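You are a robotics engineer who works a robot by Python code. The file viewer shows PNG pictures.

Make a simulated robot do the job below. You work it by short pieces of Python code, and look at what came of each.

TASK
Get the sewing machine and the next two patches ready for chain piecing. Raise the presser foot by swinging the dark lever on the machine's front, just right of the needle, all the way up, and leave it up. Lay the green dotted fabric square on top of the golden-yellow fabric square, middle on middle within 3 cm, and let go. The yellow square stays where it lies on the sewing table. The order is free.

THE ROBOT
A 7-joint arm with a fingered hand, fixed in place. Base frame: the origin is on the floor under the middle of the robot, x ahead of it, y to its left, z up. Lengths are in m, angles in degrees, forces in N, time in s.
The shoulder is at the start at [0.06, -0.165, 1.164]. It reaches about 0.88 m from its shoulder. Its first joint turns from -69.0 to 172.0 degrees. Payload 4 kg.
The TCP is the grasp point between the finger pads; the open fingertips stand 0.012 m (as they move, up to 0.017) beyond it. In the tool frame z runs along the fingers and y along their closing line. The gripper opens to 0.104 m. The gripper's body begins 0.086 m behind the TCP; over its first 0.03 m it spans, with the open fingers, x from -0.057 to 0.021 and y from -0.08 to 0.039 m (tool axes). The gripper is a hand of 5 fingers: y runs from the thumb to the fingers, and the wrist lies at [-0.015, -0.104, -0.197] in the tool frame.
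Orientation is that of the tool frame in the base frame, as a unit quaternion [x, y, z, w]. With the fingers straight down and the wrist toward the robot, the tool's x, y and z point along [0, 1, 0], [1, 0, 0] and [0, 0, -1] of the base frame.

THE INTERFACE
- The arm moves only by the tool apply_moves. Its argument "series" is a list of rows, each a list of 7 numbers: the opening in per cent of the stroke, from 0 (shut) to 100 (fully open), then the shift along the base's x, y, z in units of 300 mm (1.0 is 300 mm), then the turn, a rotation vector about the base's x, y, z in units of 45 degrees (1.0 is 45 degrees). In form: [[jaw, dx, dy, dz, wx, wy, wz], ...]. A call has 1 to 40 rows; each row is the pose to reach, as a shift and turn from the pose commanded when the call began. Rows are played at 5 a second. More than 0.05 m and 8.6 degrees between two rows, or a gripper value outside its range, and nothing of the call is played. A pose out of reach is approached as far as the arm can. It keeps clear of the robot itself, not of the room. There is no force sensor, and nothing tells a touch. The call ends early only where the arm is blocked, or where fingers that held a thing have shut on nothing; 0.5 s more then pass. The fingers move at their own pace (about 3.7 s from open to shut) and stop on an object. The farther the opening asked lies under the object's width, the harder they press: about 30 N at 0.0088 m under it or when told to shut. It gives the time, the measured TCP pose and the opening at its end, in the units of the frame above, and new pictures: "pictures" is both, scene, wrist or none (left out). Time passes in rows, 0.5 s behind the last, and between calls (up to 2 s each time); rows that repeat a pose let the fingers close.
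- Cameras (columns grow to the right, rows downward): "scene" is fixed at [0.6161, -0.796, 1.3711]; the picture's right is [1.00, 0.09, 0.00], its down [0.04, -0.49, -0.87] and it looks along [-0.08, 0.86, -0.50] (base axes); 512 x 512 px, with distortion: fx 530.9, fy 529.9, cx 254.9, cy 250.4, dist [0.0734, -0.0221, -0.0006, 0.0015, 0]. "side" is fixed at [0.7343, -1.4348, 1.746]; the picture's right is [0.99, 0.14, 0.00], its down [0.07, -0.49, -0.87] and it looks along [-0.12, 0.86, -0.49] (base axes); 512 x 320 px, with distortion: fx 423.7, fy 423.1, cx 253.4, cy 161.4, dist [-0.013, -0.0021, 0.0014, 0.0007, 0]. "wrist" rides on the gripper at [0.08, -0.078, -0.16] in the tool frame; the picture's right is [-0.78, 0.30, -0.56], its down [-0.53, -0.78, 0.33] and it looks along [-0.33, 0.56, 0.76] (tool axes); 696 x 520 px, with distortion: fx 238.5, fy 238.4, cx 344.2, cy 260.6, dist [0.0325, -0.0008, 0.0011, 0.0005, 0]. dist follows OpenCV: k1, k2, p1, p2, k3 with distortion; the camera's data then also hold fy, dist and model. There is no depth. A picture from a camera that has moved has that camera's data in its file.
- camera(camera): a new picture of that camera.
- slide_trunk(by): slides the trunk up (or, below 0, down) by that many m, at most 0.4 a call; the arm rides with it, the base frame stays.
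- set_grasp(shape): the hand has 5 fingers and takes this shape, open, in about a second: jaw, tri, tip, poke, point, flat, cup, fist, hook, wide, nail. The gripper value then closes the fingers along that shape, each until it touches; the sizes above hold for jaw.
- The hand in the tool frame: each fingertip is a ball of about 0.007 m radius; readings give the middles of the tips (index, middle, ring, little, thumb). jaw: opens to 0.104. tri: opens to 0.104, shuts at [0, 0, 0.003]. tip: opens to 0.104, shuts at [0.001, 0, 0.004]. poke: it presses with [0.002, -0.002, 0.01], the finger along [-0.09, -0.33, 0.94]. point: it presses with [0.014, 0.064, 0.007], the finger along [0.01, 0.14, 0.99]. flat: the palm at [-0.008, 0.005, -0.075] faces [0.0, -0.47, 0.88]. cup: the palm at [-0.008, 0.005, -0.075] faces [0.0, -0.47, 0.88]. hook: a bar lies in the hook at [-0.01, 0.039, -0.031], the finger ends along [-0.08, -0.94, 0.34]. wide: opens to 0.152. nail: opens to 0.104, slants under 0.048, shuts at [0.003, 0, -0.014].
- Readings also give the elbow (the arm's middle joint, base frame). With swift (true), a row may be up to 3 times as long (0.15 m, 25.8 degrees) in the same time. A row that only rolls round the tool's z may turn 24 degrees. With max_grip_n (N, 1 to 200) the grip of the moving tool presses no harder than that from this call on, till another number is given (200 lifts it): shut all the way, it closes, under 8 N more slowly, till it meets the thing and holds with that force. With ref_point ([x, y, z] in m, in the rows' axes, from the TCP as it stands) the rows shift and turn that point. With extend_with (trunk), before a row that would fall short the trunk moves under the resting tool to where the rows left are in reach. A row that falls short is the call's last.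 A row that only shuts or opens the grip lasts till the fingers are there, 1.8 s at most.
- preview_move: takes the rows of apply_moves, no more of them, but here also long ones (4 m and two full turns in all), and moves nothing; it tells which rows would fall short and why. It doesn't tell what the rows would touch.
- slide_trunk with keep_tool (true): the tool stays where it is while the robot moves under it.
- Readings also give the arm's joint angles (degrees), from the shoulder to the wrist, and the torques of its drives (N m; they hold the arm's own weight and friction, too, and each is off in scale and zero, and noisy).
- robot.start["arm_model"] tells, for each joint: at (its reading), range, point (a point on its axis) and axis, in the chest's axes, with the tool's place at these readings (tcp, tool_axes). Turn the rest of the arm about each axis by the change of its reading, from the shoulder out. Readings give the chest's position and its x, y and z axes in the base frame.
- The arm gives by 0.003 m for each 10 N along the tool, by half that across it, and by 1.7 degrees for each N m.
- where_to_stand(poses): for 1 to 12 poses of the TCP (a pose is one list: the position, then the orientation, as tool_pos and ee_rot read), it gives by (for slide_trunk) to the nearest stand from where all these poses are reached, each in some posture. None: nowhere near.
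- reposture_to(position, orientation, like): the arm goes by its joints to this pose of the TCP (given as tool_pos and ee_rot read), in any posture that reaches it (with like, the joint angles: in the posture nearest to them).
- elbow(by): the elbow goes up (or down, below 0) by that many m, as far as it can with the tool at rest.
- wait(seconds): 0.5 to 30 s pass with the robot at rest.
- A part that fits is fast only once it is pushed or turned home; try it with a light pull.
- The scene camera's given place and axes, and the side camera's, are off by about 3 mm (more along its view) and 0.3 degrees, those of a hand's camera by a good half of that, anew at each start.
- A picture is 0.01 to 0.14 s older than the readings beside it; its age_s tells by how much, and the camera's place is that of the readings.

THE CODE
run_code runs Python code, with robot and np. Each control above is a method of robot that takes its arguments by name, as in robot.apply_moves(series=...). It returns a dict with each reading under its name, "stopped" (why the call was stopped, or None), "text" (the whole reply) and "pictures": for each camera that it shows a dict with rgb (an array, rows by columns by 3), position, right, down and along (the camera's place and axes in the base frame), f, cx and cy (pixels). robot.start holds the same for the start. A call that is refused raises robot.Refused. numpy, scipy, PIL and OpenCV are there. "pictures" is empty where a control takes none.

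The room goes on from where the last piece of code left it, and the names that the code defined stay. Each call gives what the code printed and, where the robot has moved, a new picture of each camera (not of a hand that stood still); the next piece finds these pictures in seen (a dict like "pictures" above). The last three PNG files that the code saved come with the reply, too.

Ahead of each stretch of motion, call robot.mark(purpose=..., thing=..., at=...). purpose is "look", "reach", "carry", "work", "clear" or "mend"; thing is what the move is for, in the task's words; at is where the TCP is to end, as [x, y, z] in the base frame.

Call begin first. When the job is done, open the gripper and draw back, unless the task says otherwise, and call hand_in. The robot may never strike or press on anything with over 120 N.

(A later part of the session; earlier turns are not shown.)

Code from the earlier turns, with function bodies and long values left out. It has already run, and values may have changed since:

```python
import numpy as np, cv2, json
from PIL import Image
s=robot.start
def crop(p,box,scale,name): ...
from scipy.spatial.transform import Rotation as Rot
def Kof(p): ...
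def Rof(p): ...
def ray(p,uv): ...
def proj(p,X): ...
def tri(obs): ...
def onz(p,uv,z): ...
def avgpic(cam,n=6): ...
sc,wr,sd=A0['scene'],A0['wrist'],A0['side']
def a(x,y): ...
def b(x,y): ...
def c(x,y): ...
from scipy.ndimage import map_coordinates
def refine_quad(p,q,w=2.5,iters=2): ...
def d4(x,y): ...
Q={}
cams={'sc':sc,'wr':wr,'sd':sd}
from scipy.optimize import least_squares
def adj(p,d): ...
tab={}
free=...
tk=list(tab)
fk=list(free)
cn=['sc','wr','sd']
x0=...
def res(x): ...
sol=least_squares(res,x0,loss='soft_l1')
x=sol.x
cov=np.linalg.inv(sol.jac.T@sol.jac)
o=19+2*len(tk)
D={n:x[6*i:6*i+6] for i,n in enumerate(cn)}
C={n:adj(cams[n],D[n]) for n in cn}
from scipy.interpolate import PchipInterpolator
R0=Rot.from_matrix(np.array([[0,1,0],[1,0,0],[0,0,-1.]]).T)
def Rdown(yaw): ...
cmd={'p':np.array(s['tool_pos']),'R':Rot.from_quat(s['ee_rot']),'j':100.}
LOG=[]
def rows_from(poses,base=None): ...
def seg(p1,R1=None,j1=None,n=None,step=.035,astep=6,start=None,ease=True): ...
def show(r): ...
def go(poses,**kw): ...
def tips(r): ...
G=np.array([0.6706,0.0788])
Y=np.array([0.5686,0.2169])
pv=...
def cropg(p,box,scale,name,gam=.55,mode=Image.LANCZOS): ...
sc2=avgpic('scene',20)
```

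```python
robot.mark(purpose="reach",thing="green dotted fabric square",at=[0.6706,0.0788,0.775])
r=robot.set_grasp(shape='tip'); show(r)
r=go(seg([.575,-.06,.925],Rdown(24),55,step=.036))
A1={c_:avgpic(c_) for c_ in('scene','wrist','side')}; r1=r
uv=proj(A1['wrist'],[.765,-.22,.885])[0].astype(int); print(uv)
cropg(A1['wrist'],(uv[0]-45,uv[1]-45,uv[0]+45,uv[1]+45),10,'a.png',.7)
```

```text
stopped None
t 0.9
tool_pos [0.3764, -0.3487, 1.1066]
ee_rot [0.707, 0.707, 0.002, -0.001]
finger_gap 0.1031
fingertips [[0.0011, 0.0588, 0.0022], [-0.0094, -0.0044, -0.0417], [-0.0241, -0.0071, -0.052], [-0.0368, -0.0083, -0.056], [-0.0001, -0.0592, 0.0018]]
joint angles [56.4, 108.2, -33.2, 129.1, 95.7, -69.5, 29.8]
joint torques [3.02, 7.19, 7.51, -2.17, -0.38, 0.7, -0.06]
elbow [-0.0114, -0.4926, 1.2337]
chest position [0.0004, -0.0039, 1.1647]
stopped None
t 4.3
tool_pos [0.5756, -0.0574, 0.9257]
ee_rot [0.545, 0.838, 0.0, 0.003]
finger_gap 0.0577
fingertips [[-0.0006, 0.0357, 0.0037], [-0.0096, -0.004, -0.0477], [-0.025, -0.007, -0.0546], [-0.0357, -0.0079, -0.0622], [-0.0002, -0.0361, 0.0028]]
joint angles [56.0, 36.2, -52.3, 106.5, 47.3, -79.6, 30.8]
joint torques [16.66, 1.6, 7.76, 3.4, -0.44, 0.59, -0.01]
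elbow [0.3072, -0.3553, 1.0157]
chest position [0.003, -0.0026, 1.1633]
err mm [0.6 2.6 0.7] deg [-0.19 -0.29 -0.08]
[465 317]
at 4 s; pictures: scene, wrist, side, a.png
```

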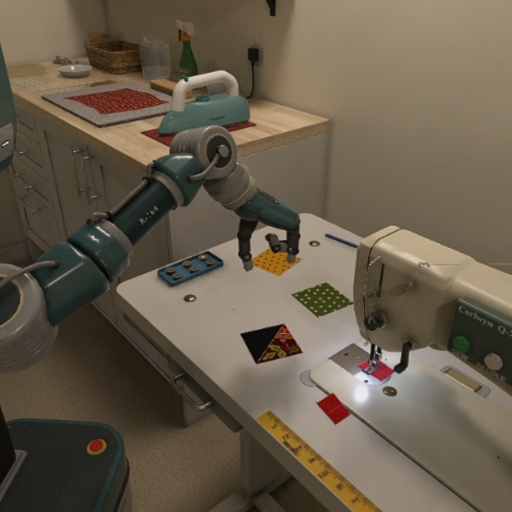

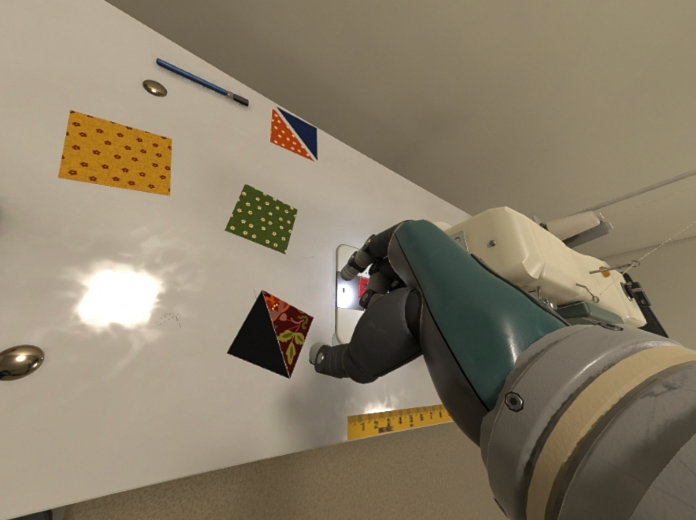

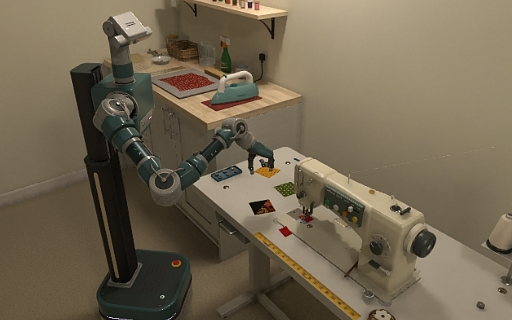

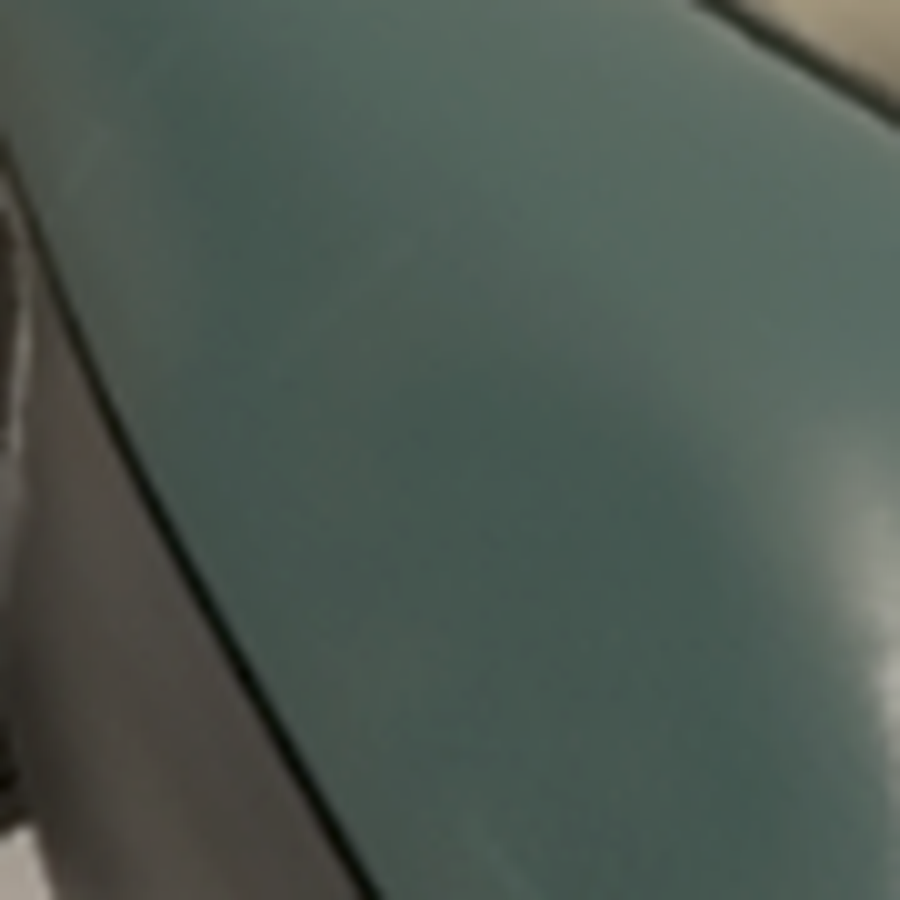

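```python
def addview(name,p,keys,w=4):
    cams[name]=p; grp[name]='wr'
    for n in keys:
        X=[np.r_[PT[(n,i)],ZT] for i in range(4)]
        q0=proj(adj(p,D['wr']),X); q=refine_quad(p,refine_quad(p,q0,w=w),w=2.5)
        print(n,q.round(1).tolist(),(q-q0).round(1).tolist())
        for i in range(4): tab[(n,i)].append((name,q[i]))
grp={'sc':'sc','wr':'wr','sd':'sd'}
PT={k:x[19+2*j:21+2*j] for j,k in enumerate(tk)}; ZT=x[18]
addview('wr1',A1['wrist'],'gky')
def bundle():
    global x,D,PT,ZT,C,FP
    wv=[n for n in cams if grp[n]=='wr']
    nb=19+2*len(tk)+3*len(fk)
    def getC(x):
        C={n:adj(cams[n],x[6*cn.index(grp[n]):6*cn.index(grp[n])+6]) for n in cams}
        for i,n in enumerate(wv): C[n]=adj(C[n],x[nb+6*i:nb+6*i+6])
        return C
    def res(x):
        C=getC(x); r=[]
        for i,n in enumerate(cn):
            f=0.6 if n=='wr' else 1
            r+=list(x[6*i:6*i+6]/(f*np.array([.002,.002,.003,.004,.004,.004])))
        for i,n in enumerate(wv): r+=list(x[nb+6*i:nb+6*i+6]/np.array([.0004]*3+[.001]*3))
        for j,k in enumerate(tk):
            X=np.r_[x[19+2*j:21+2*j],x[18]]
            for n,u in tab[k]: r+=list((proj(C[n],X)[0]-u)/0.25)
        o=19+2*len(tk)
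        for j,k in enumerate(fk):
            for n,u in free[k]: r+=list((proj(C[n],x[o+3*j:o+3*j+3])[0]-u)/0.4)
        return np.array(r)
    sol=least_squares(res,np.r_[x[:nb],np.zeros(6*len(wv))],loss='soft_l1',x_scale=.002); x=sol.x
    cov=np.linalg.inv(sol.jac.T@sol.jac)
    print(x[:18].reshape(3,6).round(4),'z',x[18],np.sqrt(cov[18,18]),sol.cost); print(x[nb:].reshape(-1,6).round(4))
    D={n:x[6*i:6*i+6] for i,n in enumerate(cn)}; C=getC(x)
    PT={k:x[19+2*j:21+2*j] for j,k in enumerate(tk)}; ZT=x[18]
    o=19+2*len(tk); FP={k:x[o+3*j:o+3*j+3] for j,k in enumerate(fk)}
    for n in 'gky':
        X=np.array([PT[n,i] for i in range(4)]); print(n,X.mean(0).round(4),np.linalg.norm(X-np.roll(X,1,0),axis=1).round(4))
    print({k:v.round(4).tolist() for k,v in FP.items()})
bundle()
def overlay(p,pts,box,scale,name,gam=.7,rad=None):
    cropg(p,box,scale,name,gam,Image.BICUBIC); im=cv2.imread(name)
    pts=np.atleast_2d(pts)
    for X,u in zip(pts,proj(p,pts)):
        cpt=(int((u[0]-box[0]+.5)*scale),int((u[1]-box[1]+.5)*scale))
        cv2.circle(im,cpt,2,(0,0,255),-1)
        if rad: cv2.circle(im,cpt,int(rad*p['f']/((X-p['position'])@p['along'])*scale),(0,255,255),1)
    cv2.imwrite(name,im)
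rr=robot.camera(camera='scene'); show(rr)
overlay(adj(A1['scene'],D['sc']),tips(r1),(225,200,315,285),10,'a.png',rad=.007)
overlay(C['wr1'],tips(r1),(290,220,440,400),6,'b.png',rad=.007)
```

```text
g [[224.3, 229.9], [244.8, 183.2], [296.9, 209.5], [285.0, 253.8]] [[0.5, 1.1], [0.3, 1.4], [0.2, 0.9], [-0.1, 1.1]]
k [[226.4, 352.6], [261.6, 289.3], [313.0, 317.1], [289.4, 378.3]] [[0.2, 1.2], [0.2, 1.2], [0.1, 0.8], [0.1, 1.0]]
y [[57.6, 177.2], [69.9, 109.6], [171.5, 138.6], [169.3, 195.4]] [[1.7, 2.9], [0.8, 1.9], [0.3, 1.8], [1.2, 2.3]]
[[ 0.0002  0.0016  0.0008 -0.0056 -0.0006 -0.0007]
 [ 0.0004 -0.0004 -0.0006  0.0008  0.0026 -0.0009]
 [-0.0003  0.0002  0.0004 -0.0024  0.0003  0.0023]] z 0.7589887805364333 0.0017389057827107719 12.305167606606616
[[ 0.      0.0001  0.     -0.0001  0.0004 -0.0002]
 [ 0.     -0.0001 -0.0001  0.0002 -0.0001  0.0001]]
g [0.6709 0.0764] [0.0886 0.0887 0.088  0.0879]
k [ 0.5783 -0.0663] [0.0855 0.086  0.0858 0.0855]
y [0.5689 0.2135] [0.0881 0.0886 0.0885 0.0885]
{'screw': [0.7696, -0.1677, 0.7626], 'greenbtn': [0.8138, -0.2812, 0.9546], 'tension': [0.7225, -0.1963, 0.9132], 'ruler': [0.5863, -0.2235, 0.7605], 'hole': [0.707, -0.0888, 0.7628], 'hole2': [0.7352, -0.1506, 0.7635], 'needlebtn': [0.8409, -0.3106, 0.9555], 'oil': [0.9474, -0.2964, 1.0149], 'rulerend': [0.9252, -0.5599, 0.7596]}
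stopped None
t None
tool_pos None
ee_rot None
finger_gap None
fingertips None
joint angles None
joint torques None
elbow None
chest position None
at 4 s; pictures: a.png, b.png
```

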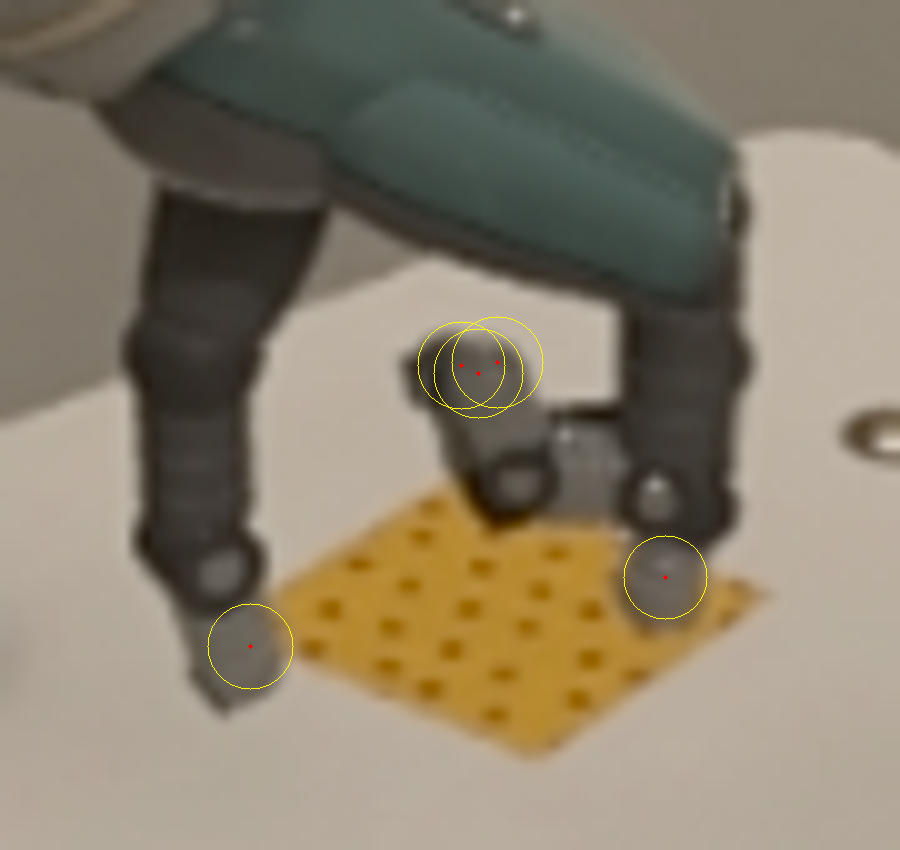

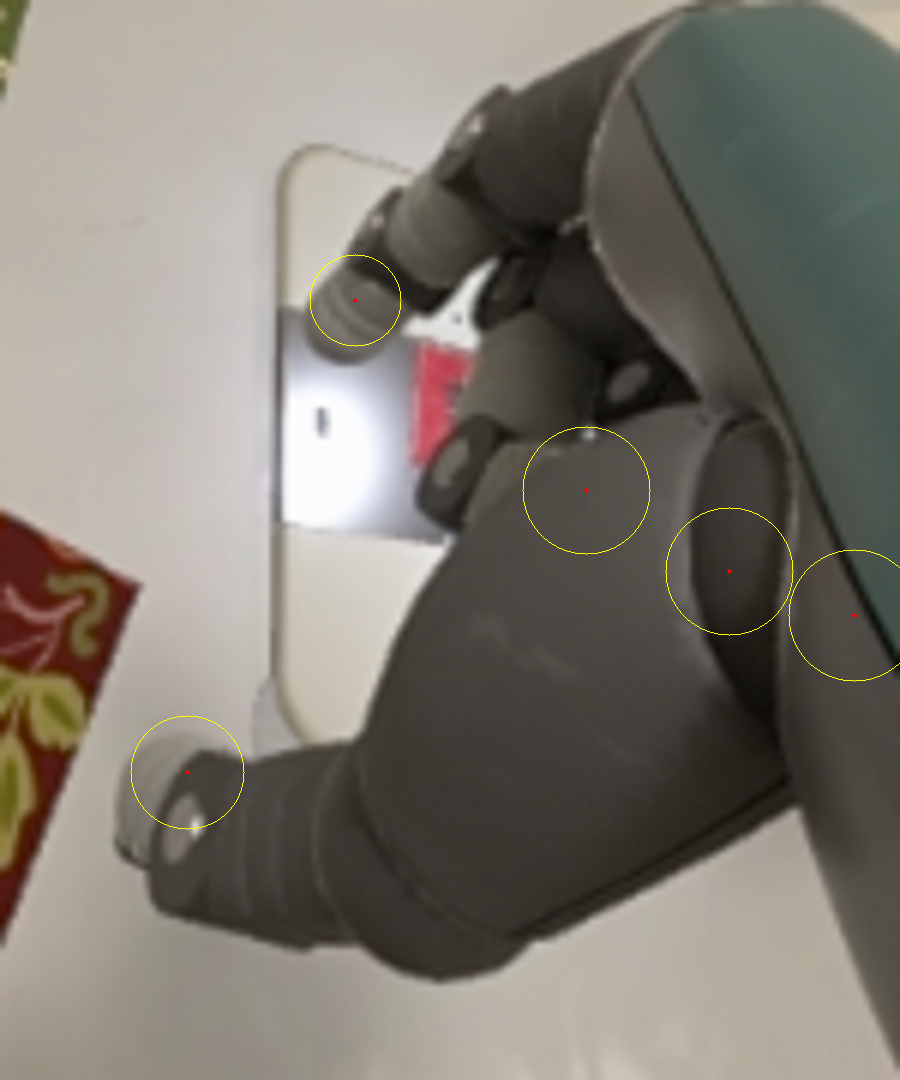

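```python
def spline(wps,ns,start=None):
    # wps: list of (p,R,j); ns rows per leg; smooth through the waypoints
    st=start or (cmd['p'],cmd['R'],cmd['j']); W=[st]+list(wps); T=np.r_[0,np.cumsum(ns)]
    Rb=st[1]
    V=np.array([np.r_[p,(R*Rb.inv()).as_rotvec(),j] for p,R,j in W],float)
    f=PchipInterpolator(T,V,axis=0)
    return [(v[:3],Rot.from_rotvec(v[3:6])*Rb,float(np.clip(v[6],0,100))) for v in f(np.arange(1,T[-1]+1))]
G=np.array([0.6709,0.0764]); Y=np.array([0.5689,0.2135])
ps=spline([([G[0]-.006,G[1]-.009,.825],Rdown(36),41),([G[0],G[1]-.001,.785],Rdown(36.5),40)],[6,3])
print(np.array([p[0] for p in ps]).round(3))
r=go(ps); r2=r
A2={c_:avgpic(c_) for c_ in('scene','wrist')}
overlay(adj(A2['scene'],D['sc']),tips(r),(275,240,365,325),10,'a.png',rad=.007)
overlay(adj(A2['wrist'],D['wr']),tips(r),(240,210,420,400),5,'b.png',rad=.007)
```

```text
[[ 0.598 -0.028  0.907]
 [ 0.618  0.001  0.889]
 [ 0.635  0.026  0.872]
 [ 0.649  0.045  0.856]
 [ 0.659  0.06   0.84 ]
 [ 0.665  0.067  0.825]
 [ 0.668  0.071  0.811]
 [ 0.67   0.074  0.798]
 [ 0.671  0.075  0.785]]
stopped None
t 6.6
tool_pos [0.6715, 0.0764, 0.786]
ee_rot [0.45, 0.893, -0.001, -0.001]
finger_gap 0.0432
fingertips [[-0.0005, 0.0283, 0.0044], [-0.0096, -0.004, -0.0477], [-0.025, -0.007, -0.0546], [-0.0358, -0.0086, -0.0615], [0.0002, -0.0294, 0.0027]]
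joint angles [57.0, 9.7, -61.4, 62.0, 46.1, -55.2, 8.3]
joint torques [19.36, -1.17, 6.49, 5.31, -0.17, 0.74, 0.0]
elbow [0.3484, -0.2063, 0.9882]
chest position [0.0032, -0.0012, 1.1636]
err mm [0.6 1.  1. ] deg [-0.05  0.15  0.01]
at 7 s; pictures: scene, wrist, side, a.png, b.png
```

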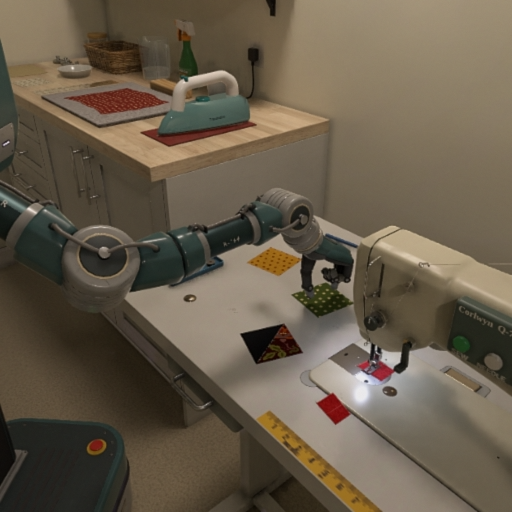

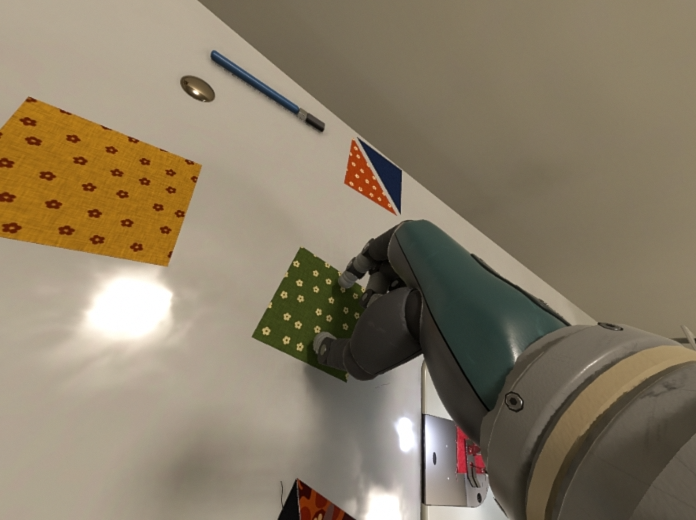

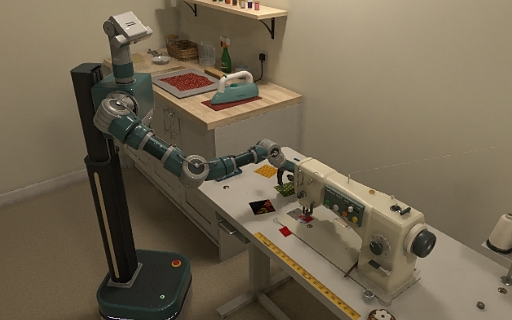

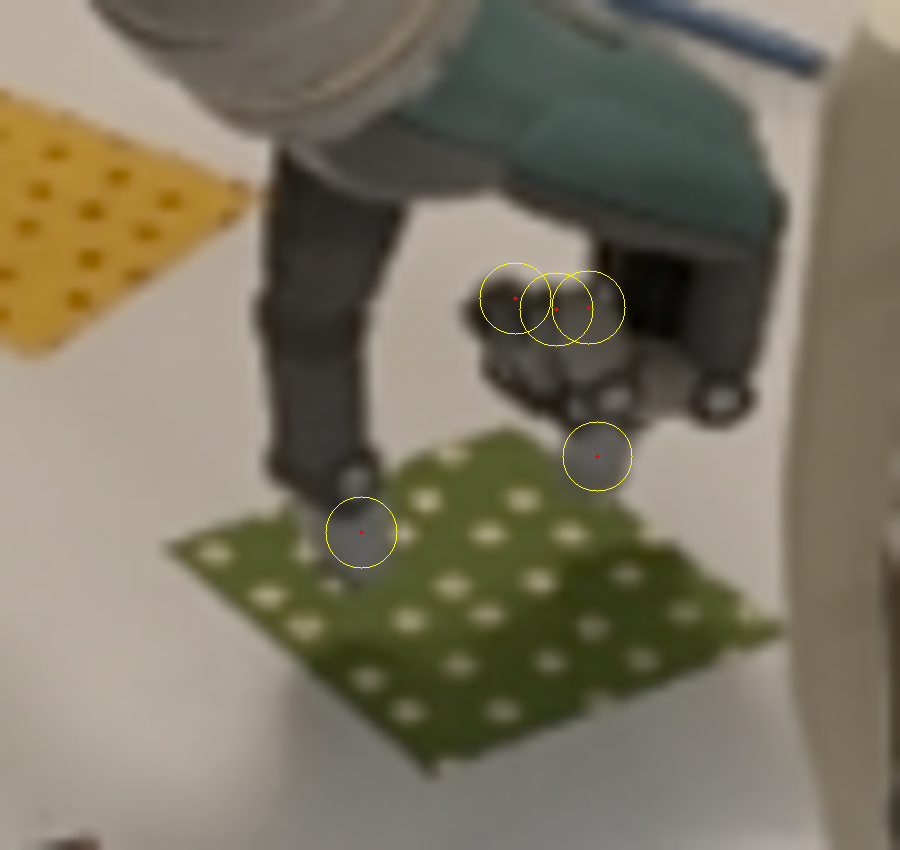

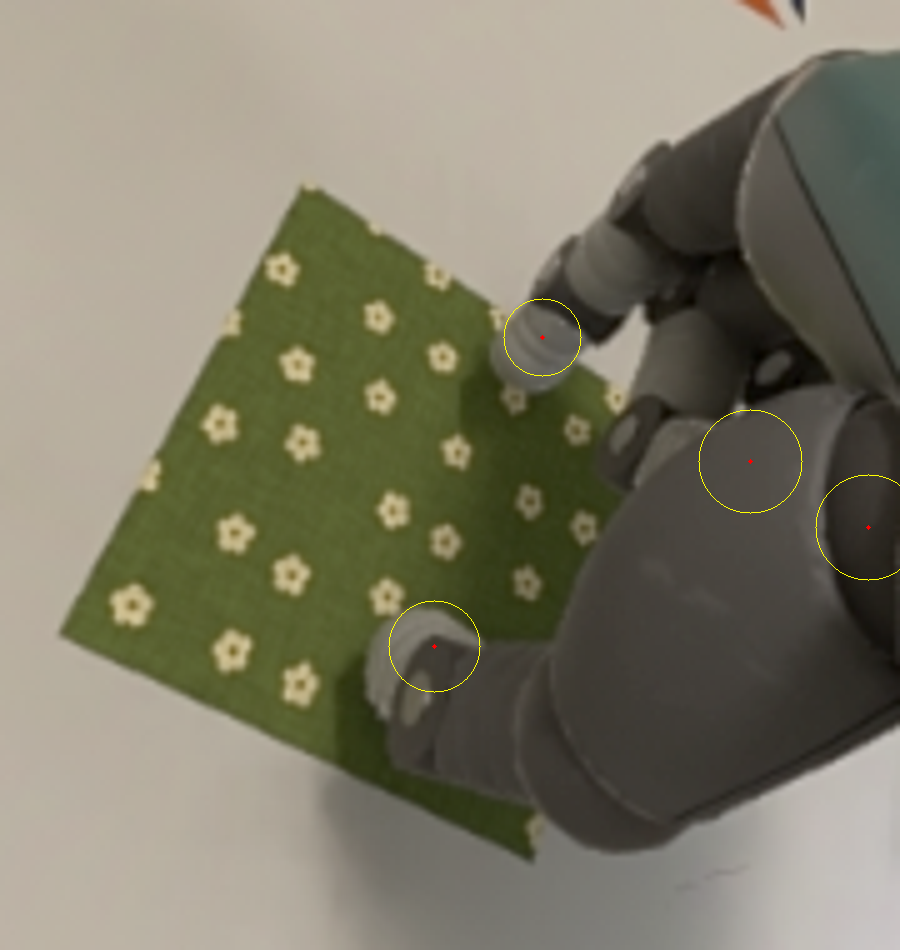

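```python
p=A2['wrist']; cams['wr2']=p; grp['wr2']='wr'
for n,idx in (('g',[0,1]),('y',[1,2,3])):
    q0=proj(adj(p,D['wr']),[np.r_[PT[(n,i)],ZT] for i in range(4)]); q=refine_quad(p,refine_quad(p,q0,w=4,iters=1),w=2.5,iters=1)
    print(n,q.round(1).tolist(),(q-q0).round(1).tolist())
    for i in idx: tab[n,i].append(('wr2',q[i]))
bundle()
```

```text
g [[250.9, 336.4], [300.6, 245.3], [371.1, 292.5], [347.3, 382.5]] [[-2.4, 0.4], [-1.4, -0.1], [-0.1, 0.3], [-0.4, 1.5]]
y [[-76.0, 223.2], [33.0, 97.9], [201.8, 164.9], [167.2, 266.2]] [[-0.5, 0.5], [-0.2, 0.2], [-2.5, -0.7], [-2.6, 0.1]]
[[ 0.0001  0.0023  0.0007 -0.0052 -0.0011 -0.001 ]
 [ 0.0009 -0.0003 -0.0006  0.0006  0.0007 -0.0016]
 [-0.0004  0.0005  0.0001 -0.0024  0.      0.0025]] z 0.7583505469780241 0.0017567345197026796 20.857770167682183
[[ 0.0001  0.0001  0.0001 -0.0003  0.0008 -0.0004]
 [-0.0004 -0.0001 -0.      0.0001 -0.0004  0.0003]
 [ 0.0005 -0.0001 -0.0001  0.0004 -0.0001 -0.0001]]
g [0.6703 0.0768] [0.0887 0.0891 0.088  0.088 ]
k [ 0.5778 -0.0661] [0.0855 0.0861 0.0858 0.0856]
y [0.5683 0.2142] [0.0881 0.0891 0.0877 0.089 ]
{'screw': [0.7692, -0.1674, 0.7619], 'greenbtn': [0.8135, -0.281, 0.954], 'tension': [0.7221, -0.1962, 0.9127], 'ruler': [0.5858, -0.2235, 0.7599], 'hole': [0.7066, -0.0886, 0.7621], 'hole2': [0.7348, -0.1503, 0.7628], 'needlebtn': [0.8406, -0.3104, 0.9549], 'oil': [0.9471, -0.2962, 1.0142], 'rulerend': [0.925, -0.5596, 0.7587]}
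at 7 s; pictures: none, as the robot has not moved
```

```python
def FK(q,r):
    m=s['arm_model']; Rm=np.eye(3); t=np.zeros(3); pts=[];axs=[]
    for i in range(7):
        P=Rm@np.array(m['point'][i])+t; ax=Rm@np.array(m['axis'][i]); ax/=np.linalg.norm(ax)
        pts.append(P);axs.append(ax)
        Ri=Rot.from_rotvec(ax*np.radians(q[i]-m['at'][i])).as_matrix()
        Rm=Ri@Rm; t=Ri@(t-P)+P
    Ch=np.array(r['chest axes']).T; cp=np.array(r['chest position'])
    return np.array(pts)@Ch.T+cp,np.array(axs)@Ch.T,Ch@(Rm@np.array(m['tcp'])+t)+cp,Ch@Rm@np.array(m['tool_axes']).T
def force(r,rref,at=None):
    pts,axs,tcp,_=FK(r['joint angles'],r); at=tcp if at is None else at
    J=np.cross(axs,at-pts); dt=np.array(r['joint torques'])-np.array(rref['joint torques'])
    w=1/np.array([1,1,.6,.6,.15,.15,.1])
    return -np.linalg.lstsq(J*w[:,None],dt*w,rcond=None)[0].round(1),dt.round(2)
r=go(seg([G[0]-.0008,G[1]-.001,.770],n=4)); r3=r
print(force(r,r2))
A3={c_:avgpic(c_) for c_ in('scene','wrist')}
overlay(adj(A3['scene'],D['sc']),tips(r),(275,240,365,325),10,'a.png',rad=.007)
overlay(adj(A3['wrist'],D['wr']),tips(r),(240,210,420,400),5,'b.png',rad=.007)
```

```text
stopped None
t 7.7
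tool_pos [0.6692, 0.0763, 0.7714]
ee_rot [0.451, 0.893, 0.0, 0.0]
finger_gap 0.0432
fingertips [[-0.0005, 0.0283, 0.0044], [-0.0096, -0.004, -0.0477], [-0.025, -0.007, -0.0546], [-0.0358, -0.0086, -0.0615], [0.0002, -0.0294, 0.0027]]
joint angles [56.0, 9.2, -61.6, 60.6, 45.7, -53.6, 7.8]
joint torques [18.96, -1.3, 6.26, 5.47, -0.13, 0.79, -0.01]
elbow [0.3492, -0.2039, 0.9854]
chest position [0.0032, -0.0012, 1.1636]
err mm [-0.9  0.9  1.4] deg [ 0.   -0.   -0.09]
(array([-0.2, -0.5,  0.6]), array([-0.4 , -0.13, -0.23,  0.16,  0.04,  0.05, -0.01]))
at 8 s; pictures: scene, wrist, side, a.png, b.png
```

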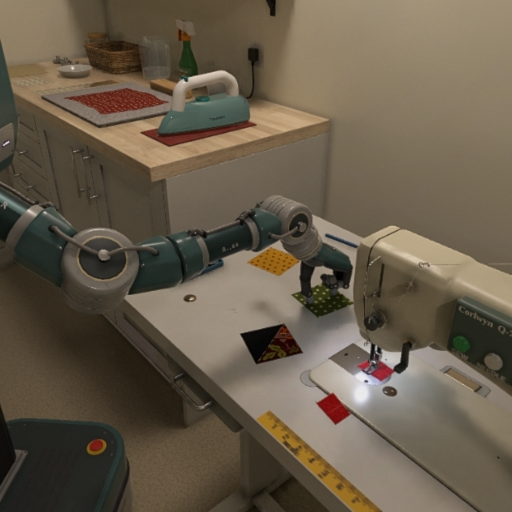

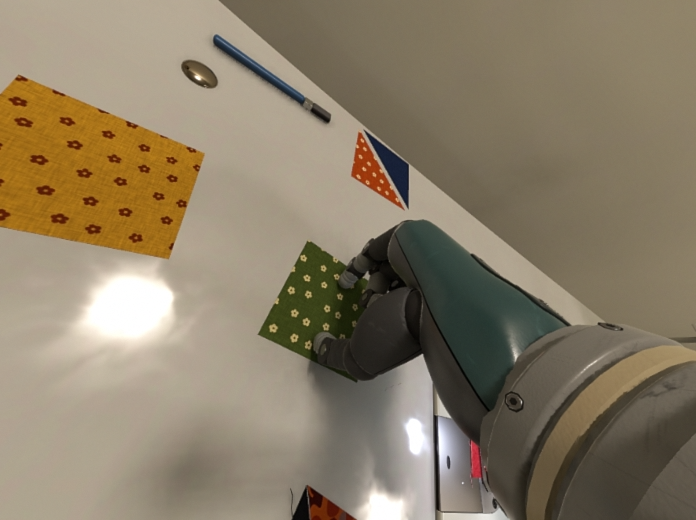

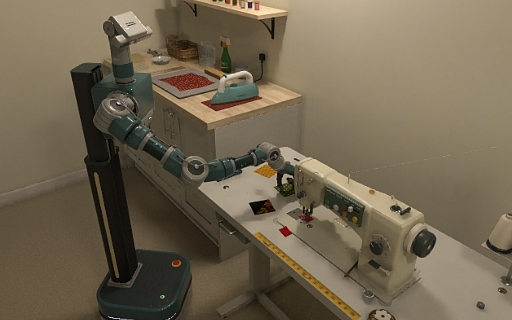

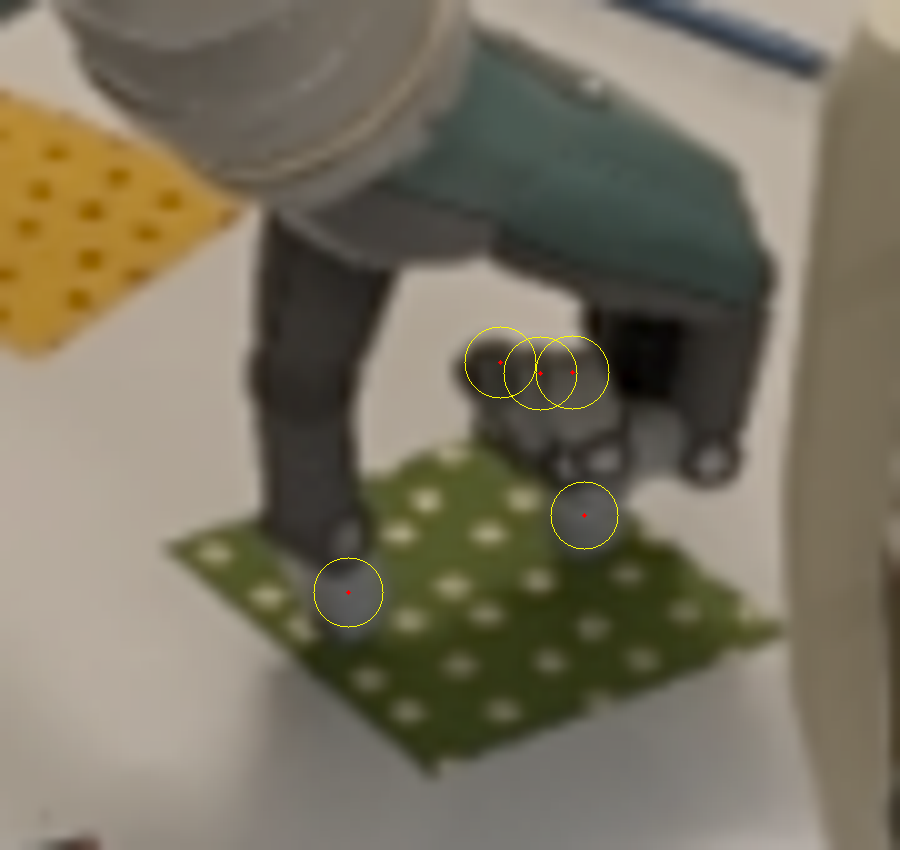

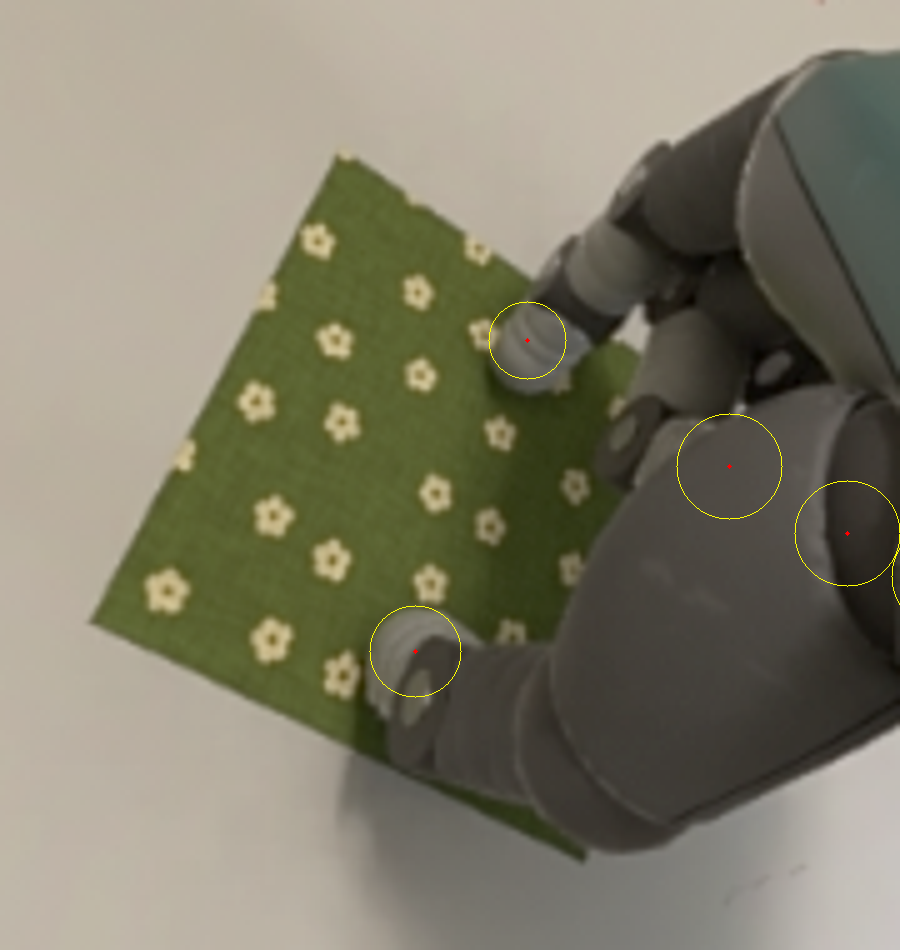

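```python
r=go(seg(cmd['p']+[0,0,-.003],n=2),pictures='wrist'); r4=r
print(force(r,r3))
overlay(adj(r['pictures']['wrist'],D['wr']),tips(r),(240,210,420,400),5,'b.png',rad=.007)
```

```text
stopped None
t 8.6
tool_pos [0.6698, 0.0758, 0.7713]
ee_rot [0.451, 0.893, 0.001, 0.001]
finger_gap 0.0441
fingertips [[-0.0005, 0.0283, 0.0044], [-0.0096, -0.004, -0.0477], [-0.025, -0.007, -0.0546], [-0.0358, -0.0086, -0.0615], [0.0002, -0.0294, 0.0027]]
joint angles [55.9, 9.1, -61.5, 60.3, 45.6, -53.2, 7.7]
joint torques [17.02, -2.01, 4.89, 3.84, 0.11, 0.38, -0.14]
elbow [0.3469, -0.2022, 0.9827]
chest position [0.0037, -0.0029, 1.1645]
err mm [-0.3  0.4  4.3] deg [ 0.05 -0.15 -0.09]
(array([ 0.3, -0.8,  4.5]), array([-1.94, -0.71, -1.37, -1.63,  0.24, -0.41, -0.13]))
at 9 s; pictures: scene, wrist, side, b.png
```

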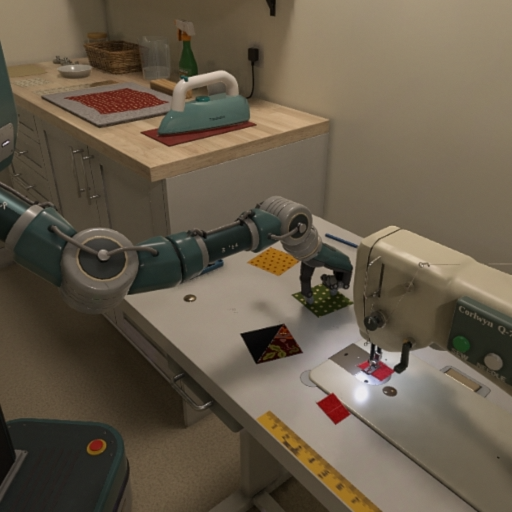

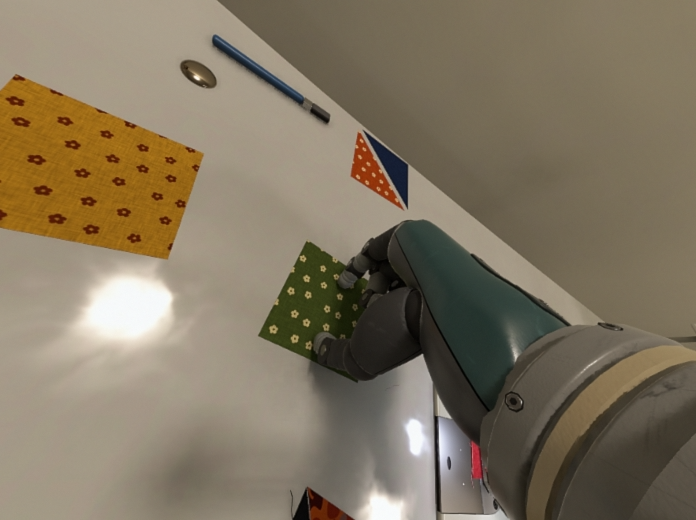

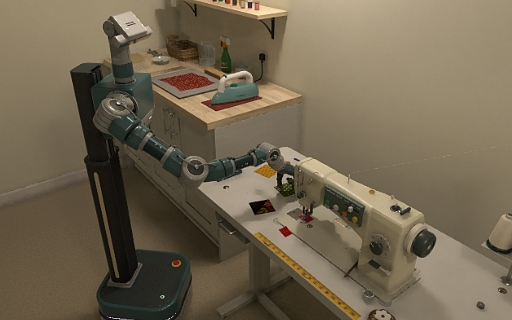

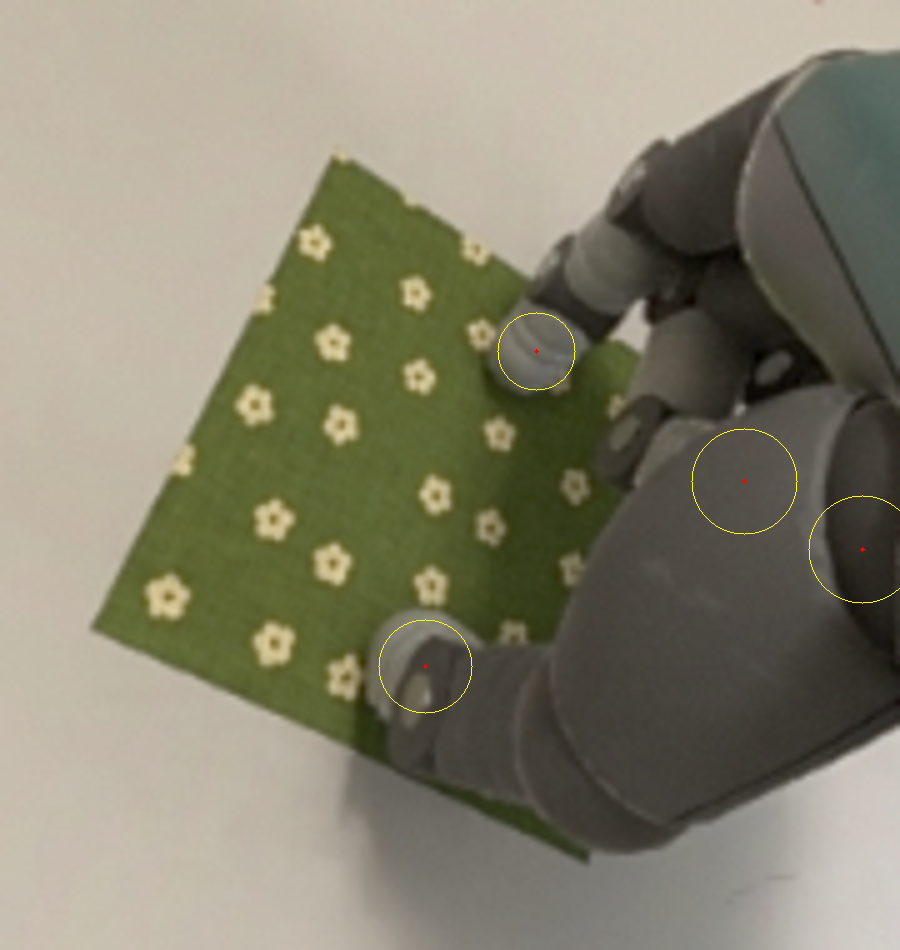

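```python
r=go([(cmd['p'],cmd['R'],0)],pictures='both'); r5=r
print(force(r,r3))
cropg(r['pictures']['scene'],(275,240,365,325),10,'a.png',.7)
cropg(r['pictures']['wrist'],(240,210,420,400),5,'b.png',.7)
```

```text
stopped None
t 9.5
tool_pos [0.6704, 0.0767, 0.7693]
ee_rot [0.45, 0.893, -0.002, 0.0]
finger_gap 0.0163
fingertips [[0.0028, 0.0023, -0.0015], [-0.0091, -0.0033, -0.0532], [-0.0253, -0.0069, -0.061], [-0.0362, -0.008, -0.0671], [-0.0011, -0.004, -0.0009]]
joint angles [55.9, 9.0, -61.6, 60.1, 45.6, -53.2, 7.5]
joint torques [19.34, -1.22, 6.32, 5.22, -0.09, 0.83, -0.06]
elbow [0.3469, -0.2022, 0.9827]
chest position [0.0044, -0.0018, 1.1634]
err mm [0.3 1.3 2.3] deg [-0.2   0.1   0.01]
(array([-0.1,  0. , -0.1]), array([ 0.38,  0.08,  0.06, -0.25,  0.04,  0.04, -0.05]))
at 10 s; pictures: scene, wrist, side, a.png, b.png
```

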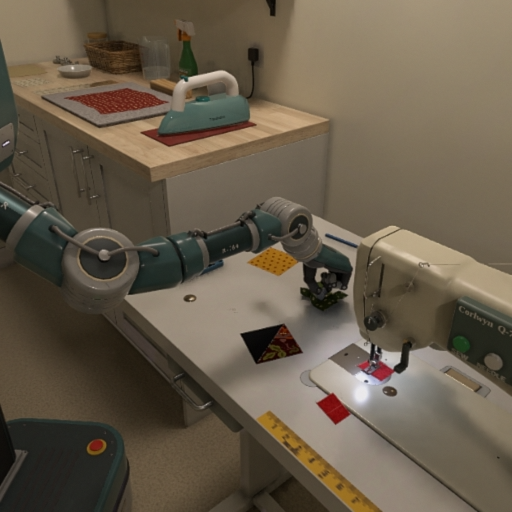

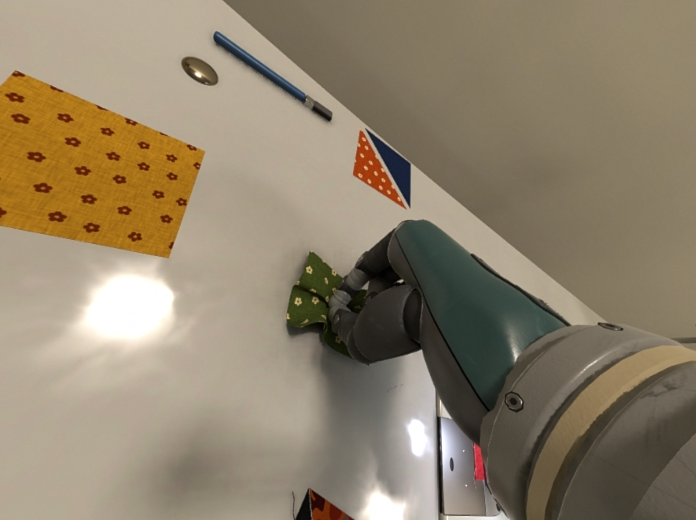

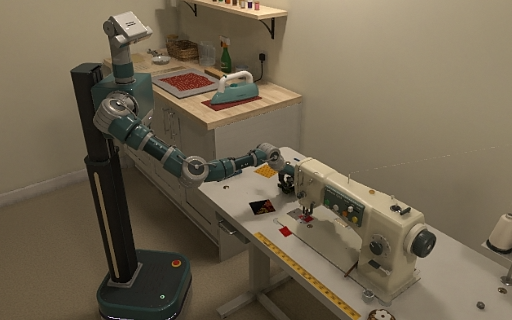

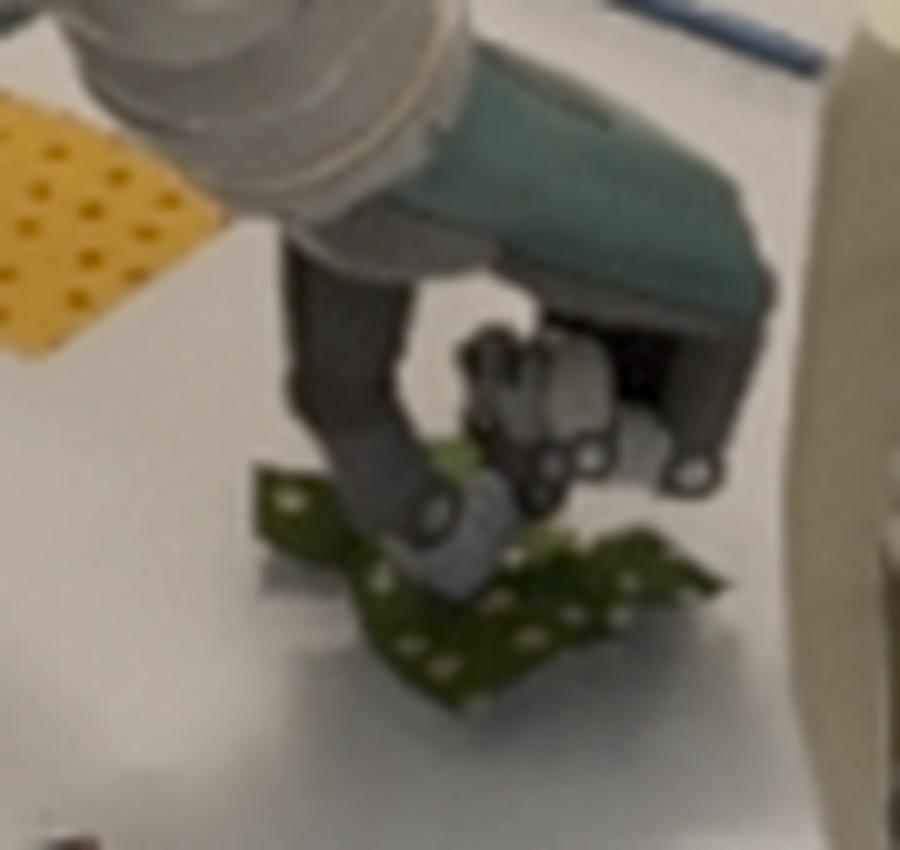

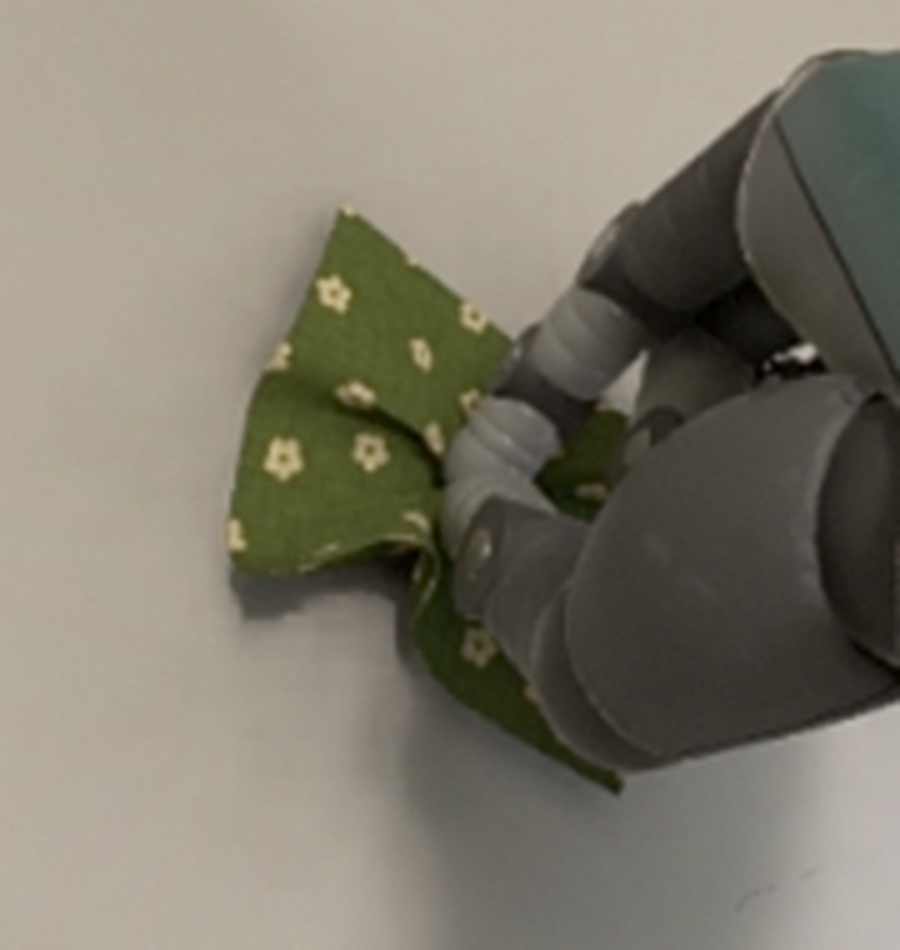

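```python
Y=np.array([0.5683,0.2142])
robot.mark(purpose="carry",thing="green dotted fabric square",at=[Y[0],Y[1],0.776])
p0=cmd['p'].copy()
ps=spline([(p0+[0,0,.016],Rdown(36.5),0),(p0+[-.012,.016,.065],Rdown(39),0)],[2,3])
r=go(ps,pictures='both'); r6=r
cropg(r['pictures']['scene'],(265,215,365,325),9,'a.png',.7)
cropg(r['pictures']['wrist'],(240,210,420,400),5,'b.png',.7)
```

```text
stopped stopped in row 5: the held thing left the tool; the commanded pose is now the measured one
t 11.2
tool_pos [0.6604, 0.0886, 0.8254]
ee_rot [0.436, 0.9, 0.0, 0.0]
finger_gap 0.0
fingertips [[0.0019, 0.0043, 0.0036], [-0.0092, -0.0035, -0.0474], [-0.0245, -0.0062, -0.0558], [-0.0355, -0.008, -0.0623], [-0.002, -0.0047, 0.0027]]
joint angles [58.8, 10.1, -60.3, 67.5, 46.6, -60.4, 9.6]
joint torques [20.25, -1.71, 6.83, 4.72, -0.05, 0.75, -0.1]
elbow [0.3546, -0.2076, 0.9965]
chest position [0.0042, -0.0017, 1.1634]
err mm [ 2.3 -2.8 -6.6] deg [ 0.  -0.  -0.7]
t: 11.2
tool_pos: [0.6604, 0.0886, 0.8254]
ee_rot: [0.436, 0.9, 0.0, 0.0]
finger_gap: 0.0
shape: tip
fingertips: [[0.0019, 0.0043, 0.0036], [-0.0092, -0.0035, -0.0474], [-0.0245, -0.0062, -0.0558], [-0.0355, -0.008, -0.0623], [-0.002, -0.0047, 0.0027]]
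joint angles: [58.8, 10.1, -60.3, 67.5, 46.6, -60.4, 9.6]
joint torques: [20.25, -1.71, 6.83, 4.72, -0.05, 0.75, -0.1]
elbow: [0.3546, -0.2076, 0.9965]
joints allow a turn about the tool's z of: [100.0, -50.0]
trunk travel left (down, up): [-0.659, 0.251]
chest position: [0.0042, -0.0017, 1.1634]
chest axes: [[1.0, 0.0, -0.003], [0.0, 1.0, 0.0011], [0.003, -0.0011, 1.0]]
stopped in row 5: the held thing left the tool; the commanded pose is now the measured one
at 11 s; pictures: scene, wrist, side, a.png, b.png
```

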